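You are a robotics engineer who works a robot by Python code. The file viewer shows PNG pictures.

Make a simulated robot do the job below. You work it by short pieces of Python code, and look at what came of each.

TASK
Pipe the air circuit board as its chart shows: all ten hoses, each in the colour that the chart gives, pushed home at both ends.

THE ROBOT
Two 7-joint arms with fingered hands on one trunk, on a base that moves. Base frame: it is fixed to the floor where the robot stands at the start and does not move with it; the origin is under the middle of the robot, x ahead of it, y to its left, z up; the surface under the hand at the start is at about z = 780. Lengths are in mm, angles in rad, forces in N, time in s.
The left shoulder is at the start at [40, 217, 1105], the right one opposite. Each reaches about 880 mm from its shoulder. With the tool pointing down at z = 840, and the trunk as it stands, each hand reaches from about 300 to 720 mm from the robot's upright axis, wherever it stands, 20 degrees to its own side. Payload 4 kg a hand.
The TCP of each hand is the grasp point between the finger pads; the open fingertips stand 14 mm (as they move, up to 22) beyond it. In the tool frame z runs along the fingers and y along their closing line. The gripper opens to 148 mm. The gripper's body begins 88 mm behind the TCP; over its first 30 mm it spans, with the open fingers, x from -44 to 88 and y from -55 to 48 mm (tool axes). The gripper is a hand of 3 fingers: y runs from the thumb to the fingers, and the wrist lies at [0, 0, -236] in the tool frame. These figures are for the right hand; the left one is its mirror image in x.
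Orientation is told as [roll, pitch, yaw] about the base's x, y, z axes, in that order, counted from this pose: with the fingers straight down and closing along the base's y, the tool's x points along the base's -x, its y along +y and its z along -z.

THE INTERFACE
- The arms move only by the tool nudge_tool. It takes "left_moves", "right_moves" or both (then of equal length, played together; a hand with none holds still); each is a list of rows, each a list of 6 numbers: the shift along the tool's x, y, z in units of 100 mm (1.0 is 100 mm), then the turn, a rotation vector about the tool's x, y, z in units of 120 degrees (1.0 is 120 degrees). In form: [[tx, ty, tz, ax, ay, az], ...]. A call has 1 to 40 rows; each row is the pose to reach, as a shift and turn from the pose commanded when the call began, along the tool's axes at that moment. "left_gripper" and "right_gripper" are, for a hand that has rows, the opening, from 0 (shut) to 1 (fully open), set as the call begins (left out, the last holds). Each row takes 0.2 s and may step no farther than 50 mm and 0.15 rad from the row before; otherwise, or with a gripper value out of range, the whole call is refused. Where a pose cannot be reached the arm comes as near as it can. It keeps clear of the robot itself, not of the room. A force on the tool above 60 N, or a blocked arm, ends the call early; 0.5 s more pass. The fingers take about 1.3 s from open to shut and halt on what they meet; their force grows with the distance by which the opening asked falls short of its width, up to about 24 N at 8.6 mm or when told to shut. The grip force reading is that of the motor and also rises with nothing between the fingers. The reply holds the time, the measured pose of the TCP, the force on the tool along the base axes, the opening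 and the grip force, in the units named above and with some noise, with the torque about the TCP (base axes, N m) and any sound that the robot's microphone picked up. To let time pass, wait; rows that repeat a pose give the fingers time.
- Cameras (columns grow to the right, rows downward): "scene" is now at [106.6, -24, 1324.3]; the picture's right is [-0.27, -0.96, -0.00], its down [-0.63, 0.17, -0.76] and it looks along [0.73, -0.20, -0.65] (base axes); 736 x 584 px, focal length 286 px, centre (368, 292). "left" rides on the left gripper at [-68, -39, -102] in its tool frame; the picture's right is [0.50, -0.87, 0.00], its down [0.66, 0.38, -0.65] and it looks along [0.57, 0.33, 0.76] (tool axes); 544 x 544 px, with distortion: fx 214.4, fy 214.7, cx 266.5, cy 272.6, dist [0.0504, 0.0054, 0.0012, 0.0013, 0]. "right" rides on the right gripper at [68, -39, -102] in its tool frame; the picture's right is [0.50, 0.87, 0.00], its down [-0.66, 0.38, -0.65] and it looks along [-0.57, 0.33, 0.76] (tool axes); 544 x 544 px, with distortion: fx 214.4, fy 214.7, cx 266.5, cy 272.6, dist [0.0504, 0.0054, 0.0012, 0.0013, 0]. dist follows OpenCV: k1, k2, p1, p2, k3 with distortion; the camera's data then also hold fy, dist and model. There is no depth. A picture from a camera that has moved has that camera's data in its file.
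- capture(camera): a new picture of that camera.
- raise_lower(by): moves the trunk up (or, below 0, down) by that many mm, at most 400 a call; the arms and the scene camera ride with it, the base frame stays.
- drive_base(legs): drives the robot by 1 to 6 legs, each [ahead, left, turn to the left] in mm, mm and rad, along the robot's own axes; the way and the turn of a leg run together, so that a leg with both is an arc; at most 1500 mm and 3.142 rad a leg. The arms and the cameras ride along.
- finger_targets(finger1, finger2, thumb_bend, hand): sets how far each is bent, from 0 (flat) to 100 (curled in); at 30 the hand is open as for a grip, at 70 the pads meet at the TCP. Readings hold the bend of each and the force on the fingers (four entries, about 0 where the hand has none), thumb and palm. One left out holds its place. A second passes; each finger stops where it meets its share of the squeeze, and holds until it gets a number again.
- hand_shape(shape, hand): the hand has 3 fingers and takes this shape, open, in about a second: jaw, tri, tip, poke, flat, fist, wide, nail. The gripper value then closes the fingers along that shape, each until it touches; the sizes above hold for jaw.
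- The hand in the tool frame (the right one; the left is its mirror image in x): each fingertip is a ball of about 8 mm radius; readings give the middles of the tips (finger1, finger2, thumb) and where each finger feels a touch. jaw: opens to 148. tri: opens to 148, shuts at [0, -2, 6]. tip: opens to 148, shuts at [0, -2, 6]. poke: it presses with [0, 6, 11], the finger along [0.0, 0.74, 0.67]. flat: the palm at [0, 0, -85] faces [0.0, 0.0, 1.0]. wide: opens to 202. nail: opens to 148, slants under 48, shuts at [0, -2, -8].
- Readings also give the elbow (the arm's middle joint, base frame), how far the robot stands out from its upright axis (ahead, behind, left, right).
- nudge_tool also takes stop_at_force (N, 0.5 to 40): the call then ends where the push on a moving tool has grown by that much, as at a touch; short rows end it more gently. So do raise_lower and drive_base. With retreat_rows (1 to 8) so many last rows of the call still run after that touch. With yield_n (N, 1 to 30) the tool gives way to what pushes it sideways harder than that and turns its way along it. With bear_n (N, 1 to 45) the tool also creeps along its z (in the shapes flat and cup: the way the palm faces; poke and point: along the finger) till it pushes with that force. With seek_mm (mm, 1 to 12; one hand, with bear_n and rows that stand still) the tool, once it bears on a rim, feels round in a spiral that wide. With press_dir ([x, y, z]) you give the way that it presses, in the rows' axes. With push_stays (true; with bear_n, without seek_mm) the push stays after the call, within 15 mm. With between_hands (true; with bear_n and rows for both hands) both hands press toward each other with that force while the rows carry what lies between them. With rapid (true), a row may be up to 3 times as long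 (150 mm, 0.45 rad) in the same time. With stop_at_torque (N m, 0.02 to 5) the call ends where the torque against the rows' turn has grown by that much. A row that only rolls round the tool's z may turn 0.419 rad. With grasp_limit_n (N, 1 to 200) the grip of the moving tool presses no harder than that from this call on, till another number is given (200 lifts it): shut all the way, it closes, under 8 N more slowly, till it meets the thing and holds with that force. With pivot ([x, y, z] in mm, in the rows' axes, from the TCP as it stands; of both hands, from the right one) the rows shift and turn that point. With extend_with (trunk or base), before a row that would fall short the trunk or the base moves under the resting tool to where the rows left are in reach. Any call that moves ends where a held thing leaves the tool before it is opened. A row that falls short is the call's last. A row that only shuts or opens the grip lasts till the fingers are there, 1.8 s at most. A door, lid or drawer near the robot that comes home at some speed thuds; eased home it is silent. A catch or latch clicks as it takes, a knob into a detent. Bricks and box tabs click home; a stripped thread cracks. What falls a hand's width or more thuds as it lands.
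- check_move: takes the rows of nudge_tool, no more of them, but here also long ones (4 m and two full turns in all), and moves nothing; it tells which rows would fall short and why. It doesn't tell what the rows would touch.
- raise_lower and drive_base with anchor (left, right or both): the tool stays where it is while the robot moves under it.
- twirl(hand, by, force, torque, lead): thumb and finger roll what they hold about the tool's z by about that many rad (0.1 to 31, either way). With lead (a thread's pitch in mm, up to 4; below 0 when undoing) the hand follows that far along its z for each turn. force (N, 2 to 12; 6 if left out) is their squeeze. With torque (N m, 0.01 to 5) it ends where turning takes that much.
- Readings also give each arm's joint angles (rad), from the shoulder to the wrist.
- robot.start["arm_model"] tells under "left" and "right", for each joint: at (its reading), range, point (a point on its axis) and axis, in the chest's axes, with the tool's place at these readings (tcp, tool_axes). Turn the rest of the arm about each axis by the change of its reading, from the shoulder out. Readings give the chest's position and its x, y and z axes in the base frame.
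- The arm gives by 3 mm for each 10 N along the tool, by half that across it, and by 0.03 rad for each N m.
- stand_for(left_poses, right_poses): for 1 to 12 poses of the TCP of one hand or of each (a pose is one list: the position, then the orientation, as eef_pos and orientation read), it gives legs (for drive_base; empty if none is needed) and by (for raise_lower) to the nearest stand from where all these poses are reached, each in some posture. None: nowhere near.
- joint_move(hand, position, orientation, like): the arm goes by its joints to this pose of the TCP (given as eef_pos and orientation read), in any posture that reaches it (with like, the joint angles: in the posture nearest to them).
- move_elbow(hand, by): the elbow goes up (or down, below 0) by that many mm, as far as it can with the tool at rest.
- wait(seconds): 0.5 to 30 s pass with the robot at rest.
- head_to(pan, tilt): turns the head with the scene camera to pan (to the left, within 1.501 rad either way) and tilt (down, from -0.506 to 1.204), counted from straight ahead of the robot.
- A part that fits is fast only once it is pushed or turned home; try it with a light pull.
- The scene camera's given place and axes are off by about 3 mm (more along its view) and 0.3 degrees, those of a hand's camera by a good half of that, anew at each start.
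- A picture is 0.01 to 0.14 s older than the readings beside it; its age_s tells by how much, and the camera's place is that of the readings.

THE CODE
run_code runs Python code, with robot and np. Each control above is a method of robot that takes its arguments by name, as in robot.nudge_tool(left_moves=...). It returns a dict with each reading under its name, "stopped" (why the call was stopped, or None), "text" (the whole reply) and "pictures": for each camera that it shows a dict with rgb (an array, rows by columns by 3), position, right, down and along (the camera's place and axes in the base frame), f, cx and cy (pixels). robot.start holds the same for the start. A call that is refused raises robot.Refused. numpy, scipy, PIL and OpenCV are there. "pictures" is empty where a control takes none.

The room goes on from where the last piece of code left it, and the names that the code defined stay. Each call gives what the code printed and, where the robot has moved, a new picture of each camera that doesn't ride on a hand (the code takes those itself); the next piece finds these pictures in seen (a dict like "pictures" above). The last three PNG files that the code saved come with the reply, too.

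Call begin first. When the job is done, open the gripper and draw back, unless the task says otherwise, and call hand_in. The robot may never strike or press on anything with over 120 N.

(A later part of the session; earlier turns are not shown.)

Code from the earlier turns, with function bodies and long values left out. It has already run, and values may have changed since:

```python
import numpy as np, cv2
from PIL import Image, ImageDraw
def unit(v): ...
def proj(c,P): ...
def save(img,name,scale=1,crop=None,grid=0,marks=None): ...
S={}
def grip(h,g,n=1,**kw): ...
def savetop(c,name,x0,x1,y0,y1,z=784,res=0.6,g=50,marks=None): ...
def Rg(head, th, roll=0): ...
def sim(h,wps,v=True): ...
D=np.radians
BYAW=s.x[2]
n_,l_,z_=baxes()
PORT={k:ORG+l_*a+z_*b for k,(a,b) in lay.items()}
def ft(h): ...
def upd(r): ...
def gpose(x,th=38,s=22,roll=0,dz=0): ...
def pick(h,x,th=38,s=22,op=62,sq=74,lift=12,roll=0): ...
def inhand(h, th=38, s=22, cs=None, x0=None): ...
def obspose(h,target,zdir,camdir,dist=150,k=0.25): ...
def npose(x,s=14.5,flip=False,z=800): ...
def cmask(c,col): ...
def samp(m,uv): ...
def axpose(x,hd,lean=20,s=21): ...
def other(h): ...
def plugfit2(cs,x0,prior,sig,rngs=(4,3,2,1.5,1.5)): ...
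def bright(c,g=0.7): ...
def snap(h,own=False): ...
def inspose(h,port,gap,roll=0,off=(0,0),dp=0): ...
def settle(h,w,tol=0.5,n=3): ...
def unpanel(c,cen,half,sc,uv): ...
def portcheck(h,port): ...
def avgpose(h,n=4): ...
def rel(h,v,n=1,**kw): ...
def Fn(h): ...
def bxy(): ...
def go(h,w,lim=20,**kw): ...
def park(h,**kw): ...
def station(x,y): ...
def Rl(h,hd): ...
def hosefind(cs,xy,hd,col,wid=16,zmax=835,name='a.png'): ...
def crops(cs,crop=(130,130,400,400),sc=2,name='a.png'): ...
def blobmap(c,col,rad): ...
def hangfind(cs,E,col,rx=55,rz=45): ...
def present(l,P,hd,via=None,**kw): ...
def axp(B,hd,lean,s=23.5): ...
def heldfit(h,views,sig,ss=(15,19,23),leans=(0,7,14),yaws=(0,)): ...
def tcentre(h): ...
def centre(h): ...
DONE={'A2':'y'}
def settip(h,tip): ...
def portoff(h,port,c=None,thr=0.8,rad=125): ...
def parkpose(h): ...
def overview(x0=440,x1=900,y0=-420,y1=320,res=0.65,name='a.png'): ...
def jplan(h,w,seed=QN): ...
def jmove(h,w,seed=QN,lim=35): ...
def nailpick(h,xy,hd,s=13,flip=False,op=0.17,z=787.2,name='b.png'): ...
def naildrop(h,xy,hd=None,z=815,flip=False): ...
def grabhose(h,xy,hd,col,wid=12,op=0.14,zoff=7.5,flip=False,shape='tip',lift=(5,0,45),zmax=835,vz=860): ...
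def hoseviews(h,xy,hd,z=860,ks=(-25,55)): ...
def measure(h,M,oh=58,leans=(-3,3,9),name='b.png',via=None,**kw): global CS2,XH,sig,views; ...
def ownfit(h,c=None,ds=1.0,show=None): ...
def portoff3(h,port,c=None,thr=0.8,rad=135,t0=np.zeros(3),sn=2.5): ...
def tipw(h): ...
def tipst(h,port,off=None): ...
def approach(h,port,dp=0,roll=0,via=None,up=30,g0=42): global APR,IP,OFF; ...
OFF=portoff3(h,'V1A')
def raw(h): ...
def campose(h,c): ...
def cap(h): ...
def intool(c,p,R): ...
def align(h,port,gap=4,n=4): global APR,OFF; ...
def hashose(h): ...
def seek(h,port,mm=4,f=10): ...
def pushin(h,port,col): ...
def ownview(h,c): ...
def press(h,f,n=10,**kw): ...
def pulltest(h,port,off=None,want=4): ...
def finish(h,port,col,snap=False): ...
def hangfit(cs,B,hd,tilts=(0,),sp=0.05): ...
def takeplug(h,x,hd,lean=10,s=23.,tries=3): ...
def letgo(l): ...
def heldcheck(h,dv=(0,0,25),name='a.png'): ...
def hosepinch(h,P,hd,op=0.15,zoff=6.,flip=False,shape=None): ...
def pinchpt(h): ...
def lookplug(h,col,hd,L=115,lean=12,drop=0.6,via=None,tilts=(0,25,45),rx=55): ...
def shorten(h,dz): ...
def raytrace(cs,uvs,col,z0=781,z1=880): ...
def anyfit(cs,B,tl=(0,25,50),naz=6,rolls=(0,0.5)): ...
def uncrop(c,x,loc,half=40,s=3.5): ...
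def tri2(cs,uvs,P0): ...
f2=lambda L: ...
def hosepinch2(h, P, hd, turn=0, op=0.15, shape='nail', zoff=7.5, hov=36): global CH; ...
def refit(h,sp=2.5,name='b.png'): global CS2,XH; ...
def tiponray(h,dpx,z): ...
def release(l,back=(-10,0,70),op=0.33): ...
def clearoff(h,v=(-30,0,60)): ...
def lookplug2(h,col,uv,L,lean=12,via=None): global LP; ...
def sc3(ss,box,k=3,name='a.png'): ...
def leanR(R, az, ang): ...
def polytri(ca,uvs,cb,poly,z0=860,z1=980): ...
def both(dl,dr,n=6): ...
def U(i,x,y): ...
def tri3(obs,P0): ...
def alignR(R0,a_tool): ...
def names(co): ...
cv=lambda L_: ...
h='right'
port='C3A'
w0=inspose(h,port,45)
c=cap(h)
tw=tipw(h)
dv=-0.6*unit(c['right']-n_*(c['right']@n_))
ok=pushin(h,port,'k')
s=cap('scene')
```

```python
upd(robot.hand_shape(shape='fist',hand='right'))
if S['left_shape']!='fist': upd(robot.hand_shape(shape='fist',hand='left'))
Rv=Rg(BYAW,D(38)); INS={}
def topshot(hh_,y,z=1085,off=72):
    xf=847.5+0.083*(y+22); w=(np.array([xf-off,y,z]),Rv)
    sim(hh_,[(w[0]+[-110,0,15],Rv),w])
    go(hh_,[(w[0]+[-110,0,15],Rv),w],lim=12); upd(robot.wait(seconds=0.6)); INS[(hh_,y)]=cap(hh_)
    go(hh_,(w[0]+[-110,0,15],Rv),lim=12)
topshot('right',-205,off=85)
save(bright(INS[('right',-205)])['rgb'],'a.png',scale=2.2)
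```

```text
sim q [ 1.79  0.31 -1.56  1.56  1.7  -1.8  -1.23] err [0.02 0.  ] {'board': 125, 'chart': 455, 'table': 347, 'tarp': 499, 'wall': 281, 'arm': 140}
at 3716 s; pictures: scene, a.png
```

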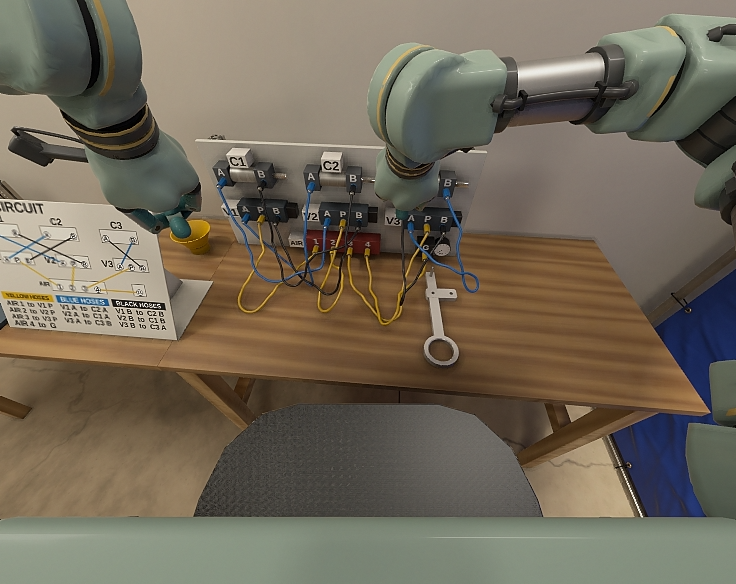

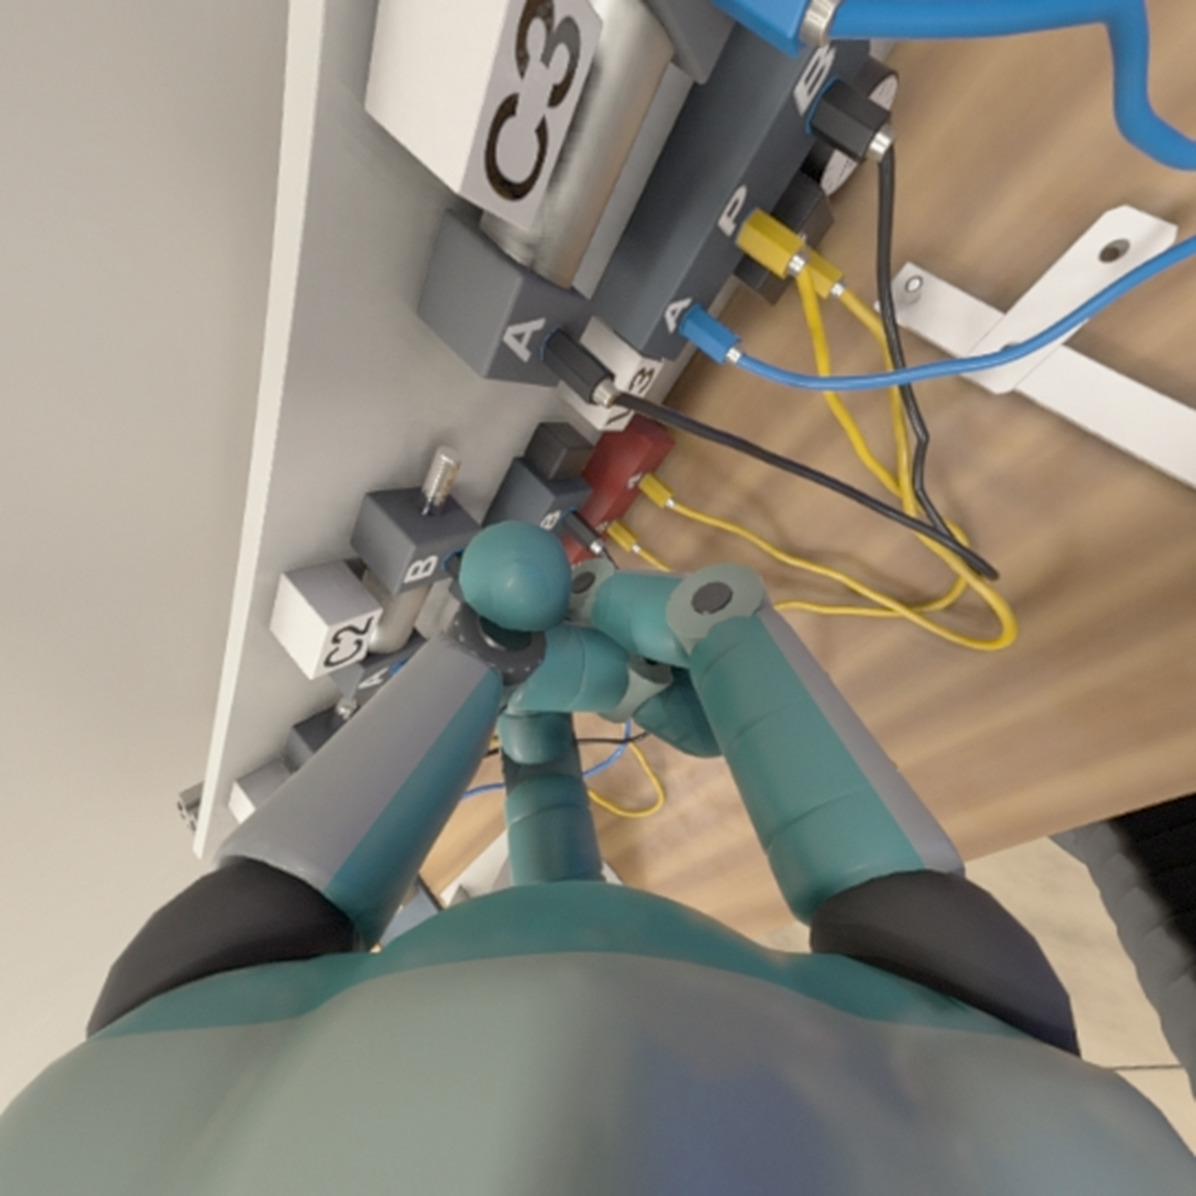

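```python
topshot('right',-310,off=85); park('right')
for y in (-185,-90,30,125): topshot('left',y,off=85)
park('left')
def plugcrop(c,port,half=24,sc=5):
    Pm=PORT[port]-n_*14; uv=proj(c,Pm); k=np.linalg.norm(proj(c,Pm+l_*5)-proj(c,Pm-l_*5))/10; k2=np.linalg.norm(proj(c,Pm+n_*5)-proj(c,Pm-n_*5))/10
    # rectified view in the horizontal plane through the plug axis
    g=np.arange(-30,30,0.25); Pq=Pm+g[None,:,None]*-l_+g[:,None,None]*-n_
    q=proj(c,Pq.reshape(-1,3)).reshape(len(g),len(g),2).astype(np.float32)
    im=cv2.remap(bright(c)['rgb'],q[...,0],q[...,1],cv2.INTER_CUBIC)
    for d in (0,29.2): 
        yy=int((d-14+30)/0.25); im[yy,:40]=(255,0,0); im[yy,-40:]=(255,0,0)
    cv2.putText(im,port,(4,18),cv2.FONT_HERSHEY_SIMPLEX,0.6,(255,0,255),2); return im
import cv2
def bestview(port):
    best=None
    for key,c in INS.items():
        uv=proj(c,PORT[port]-n_*14)
        if not(25<uv[0]<519 and 22<uv[1]<215): continue
        sc_=abs((c['position']-PORT[port])@l_)
        if best is None or sc_<best[0]: best=(sc_,key)
    return best
order=['C1A','C1B','C2A','C2B','C3A','C3B','V1A','V1P','V1B','V2A','V2P','V2B','V3A','V3P','V3B','G','A1','A2','A3','A4']
ims=[]
for pt in order:
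    b=bestview(pt); print(pt,b,end='; '); ims.append(plugcrop(INS[b[1]],pt) if b else np.zeros((240,240,3),np.uint8))
Image.fromarray(np.vstack([np.hstack(ims[i:i+5]) for i in range(0,20,5)])).save('a.png')
```

```text
sim q [ 1.79  0.58 -1.55  1.72  1.69 -1.76 -1.36] err [0.01 0.  ] {'board': 126, 'chart': 513, 'table': 347, 'tarp': 522, 'wall': 282, 'arm': 174}
sim q [ 1.53  0.06 -1.14  1.4   1.54 -2.1  -1.38] err [0.03 0.  ] {'board': 125, 'chart': 242, 'table': 306, 'tarp': 939, 'wall': 280, 'arm': 71}
sim q [ 1.46  0.28 -1.04  1.56  1.58 -2.12 -1.47] err [0.03 0.  ] {'board': 125, 'chart': 197, 'table': 288, 'tarp': 971, 'wall': 279, 'arm': 105}
sim q [ 1.41  0.51 -0.93  1.61  1.61 -2.06 -1.7 ] err [0.02 0.  ] {'board': 124, 'chart': 178, 'table': 272, 'tarp': 1075, 'wall': 278, 'arm': 202}
sim q [ 1.34  0.65 -0.79  1.56  1.6  -2.01 -1.94] err [0.02 0.  ] {'board': 123, 'chart': 142, 'table': 260, 'tarp': 1149, 'wall': 277, 'arm': 303}
C1A (np.float64(21.292739271533772), ('left', 125)); C1B (np.float64(14.795075702767916), ('left', 30)); C2A (np.float64(16.617299358934492), ('left', -90)); C2B (np.float64(14.033068828844614), ('left', -185)); C3A (np.float64(47.81627291690305), ('right', -205)); C3B (np.float64(52.645801626983776), ('right', -310)); V1A (np.float64(7.307260728466209), ('left', 125)); V1P (np.float64(44.39507570276791), ('left', 30)); V1B (np.float64(2.395075702767924), ('left', 30)); V2A (np.float64(11.982700641065495), ('left', -90)); V2P (np.float64(43.633068828844614), ('left', -185)); V2B (np.float64(1.6330688288445965), ('left', -185)); V3A (np.float64(19.216272916903037), ('right', -205)); V3P (np.float64(22.783727083096924), ('right', -205)); V3B (np.float64(40.24580162698378), ('right', -310)); G (np.float64(32.38372708309695), ('right', -205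)); A1 (np.float64(30.917299358934514), ('left', -90)); A2 (np.float64(19.0827006410655), ('left', -90)); A3 (np.float64(28.533068828844613), ('left', -185)); A4 (np.float64(21.466931171155387), ('left', -185));
at 3744 s; pictures: scene, a.png
```

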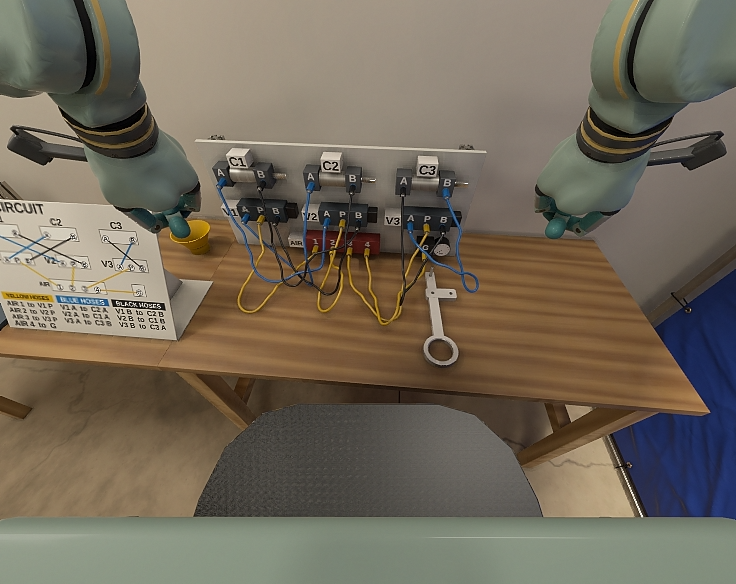

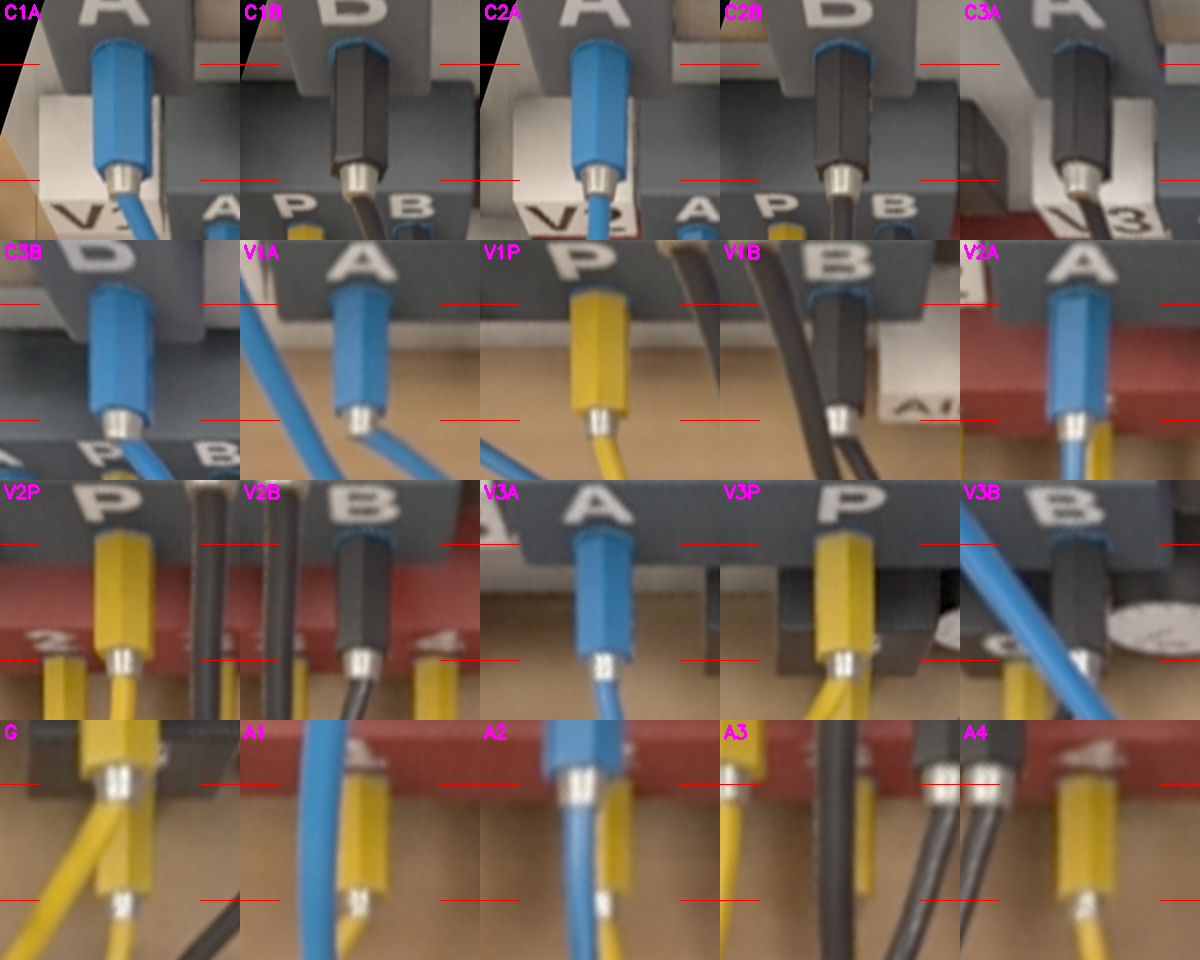

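```python
station(0,-150)
for hh_ in ('left','right'):
    upd(robot.hand_shape(shape='jaw',hand=hh_)); grip(hh_,1.0,n=3)
upd(robot.wait(seconds=3)); s=cap('scene'); s0=robot.start['pictures']['scene']
savetop(bright(s0,0.8),'a.png',420,1000,-900,700,z=784,res=1.1,g=100)
savetop(bright(s,0.8),'b.png',420,1000,-900,700,z=784,res=1.1,g=100)
save(bright(s)['rgb'],'c.png',scale=3,crop=(20,110,540,380))
print(S['left_eef_pos'],S['right_eef_pos'],S['left_gripper_width'],S['right_gripper_width'],S['left_ft_force'],S['right_ft_force'])
```

```text
base [   1.1 -149.8] -0.003 
[428.7, 111.1, 1131.9] [430.2, -406.6, 1130.6] 148.0 147.1 [0.2, 1.1, 0.2] [-0.5, 0.4, -0.4]
at 3754 s; pictures: scene, a.png, b.png, c.png
```

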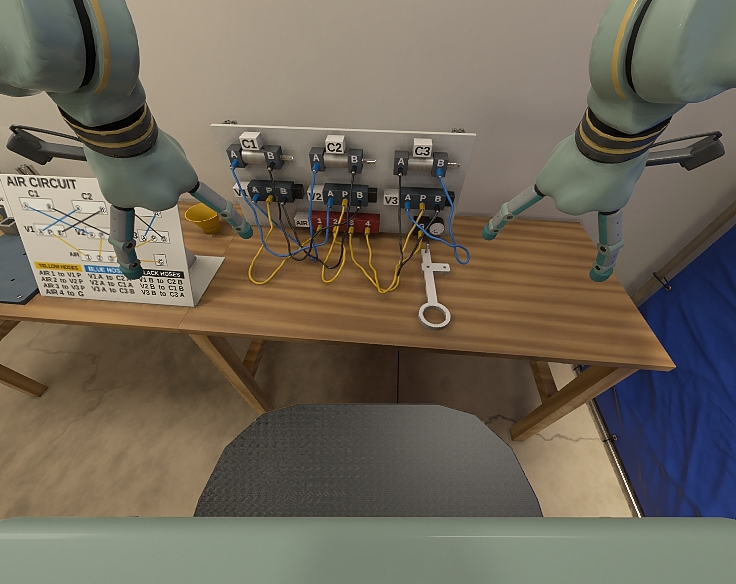

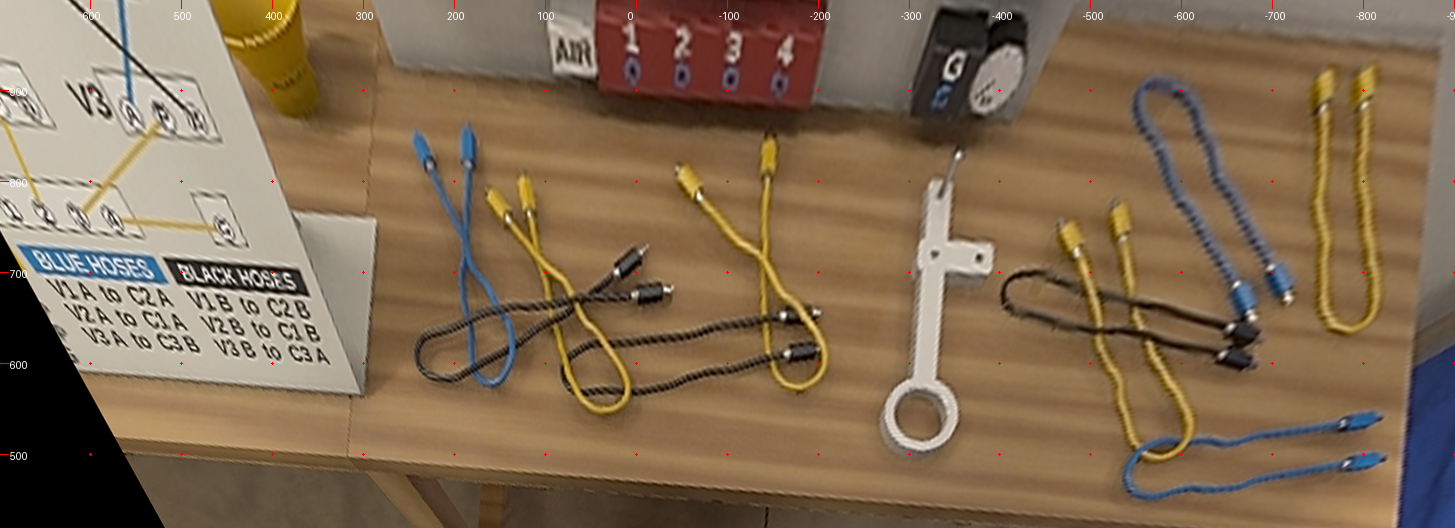

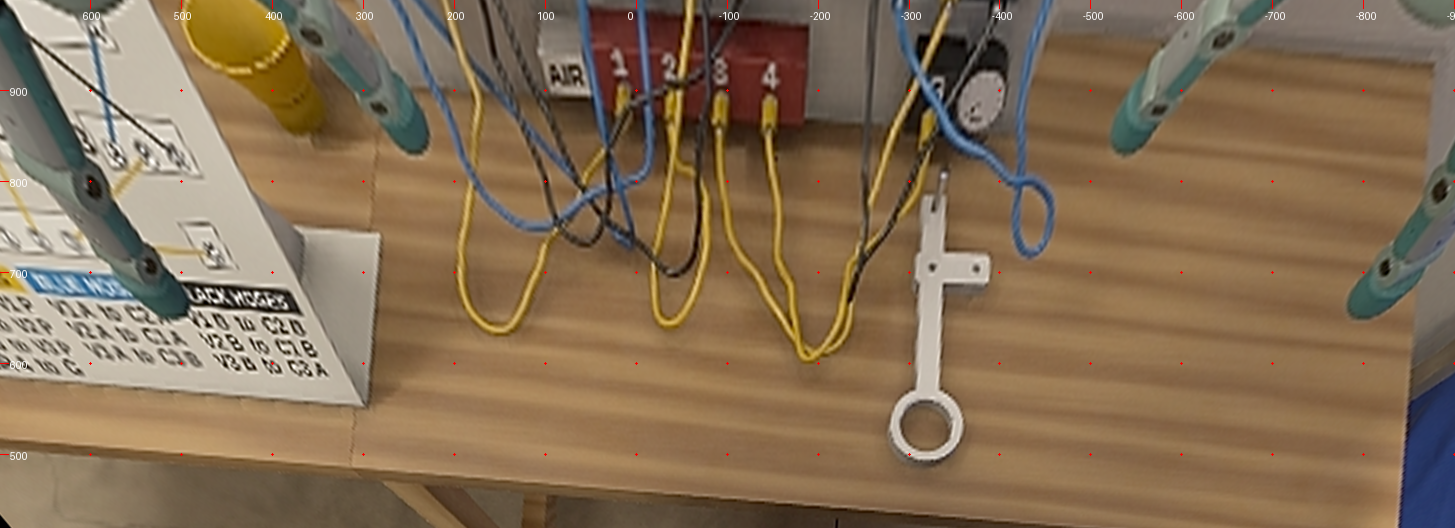

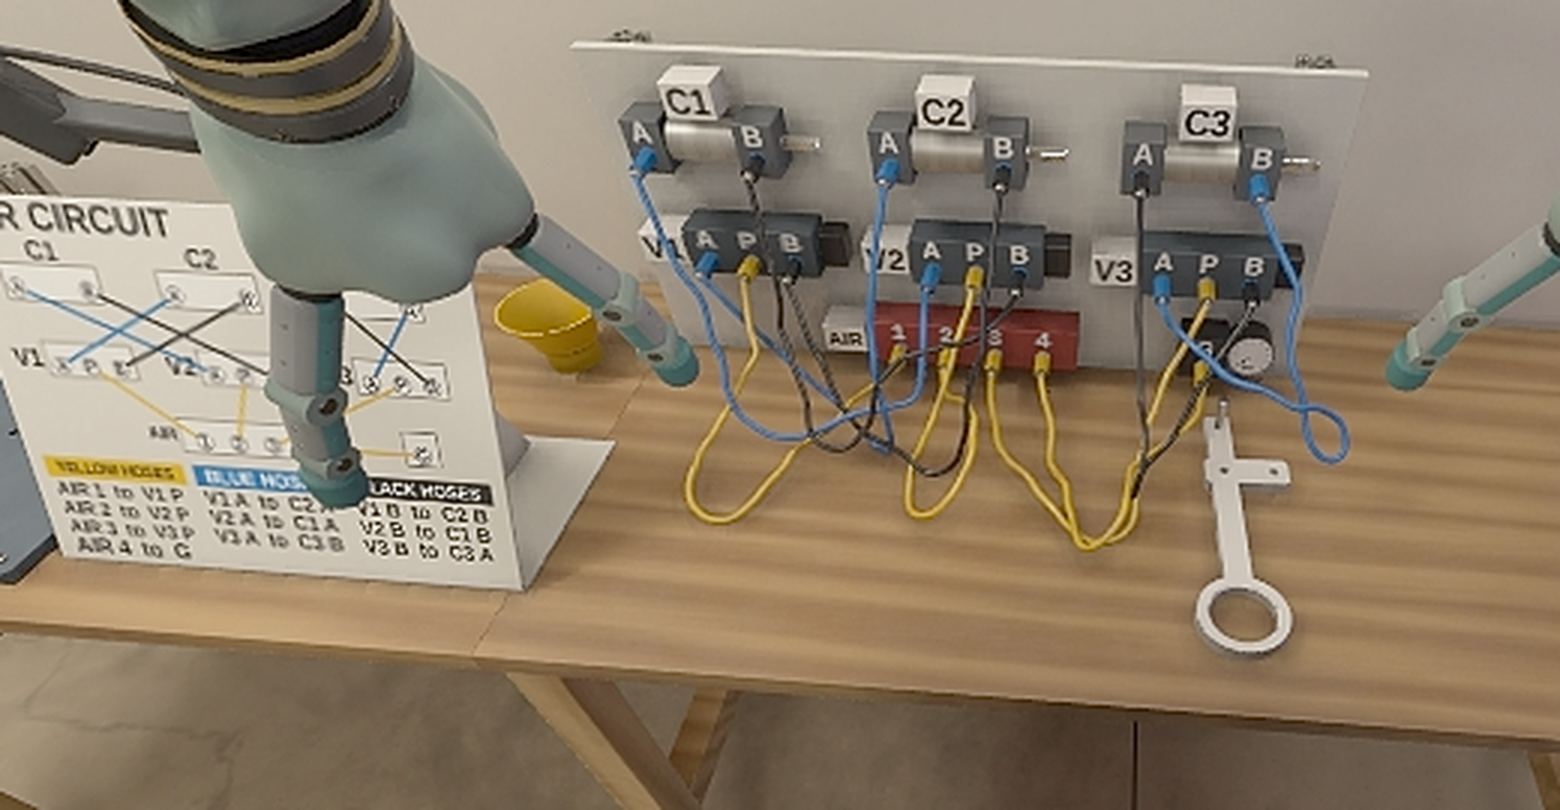

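Request:
hand_in()

```text
Handed in.
```

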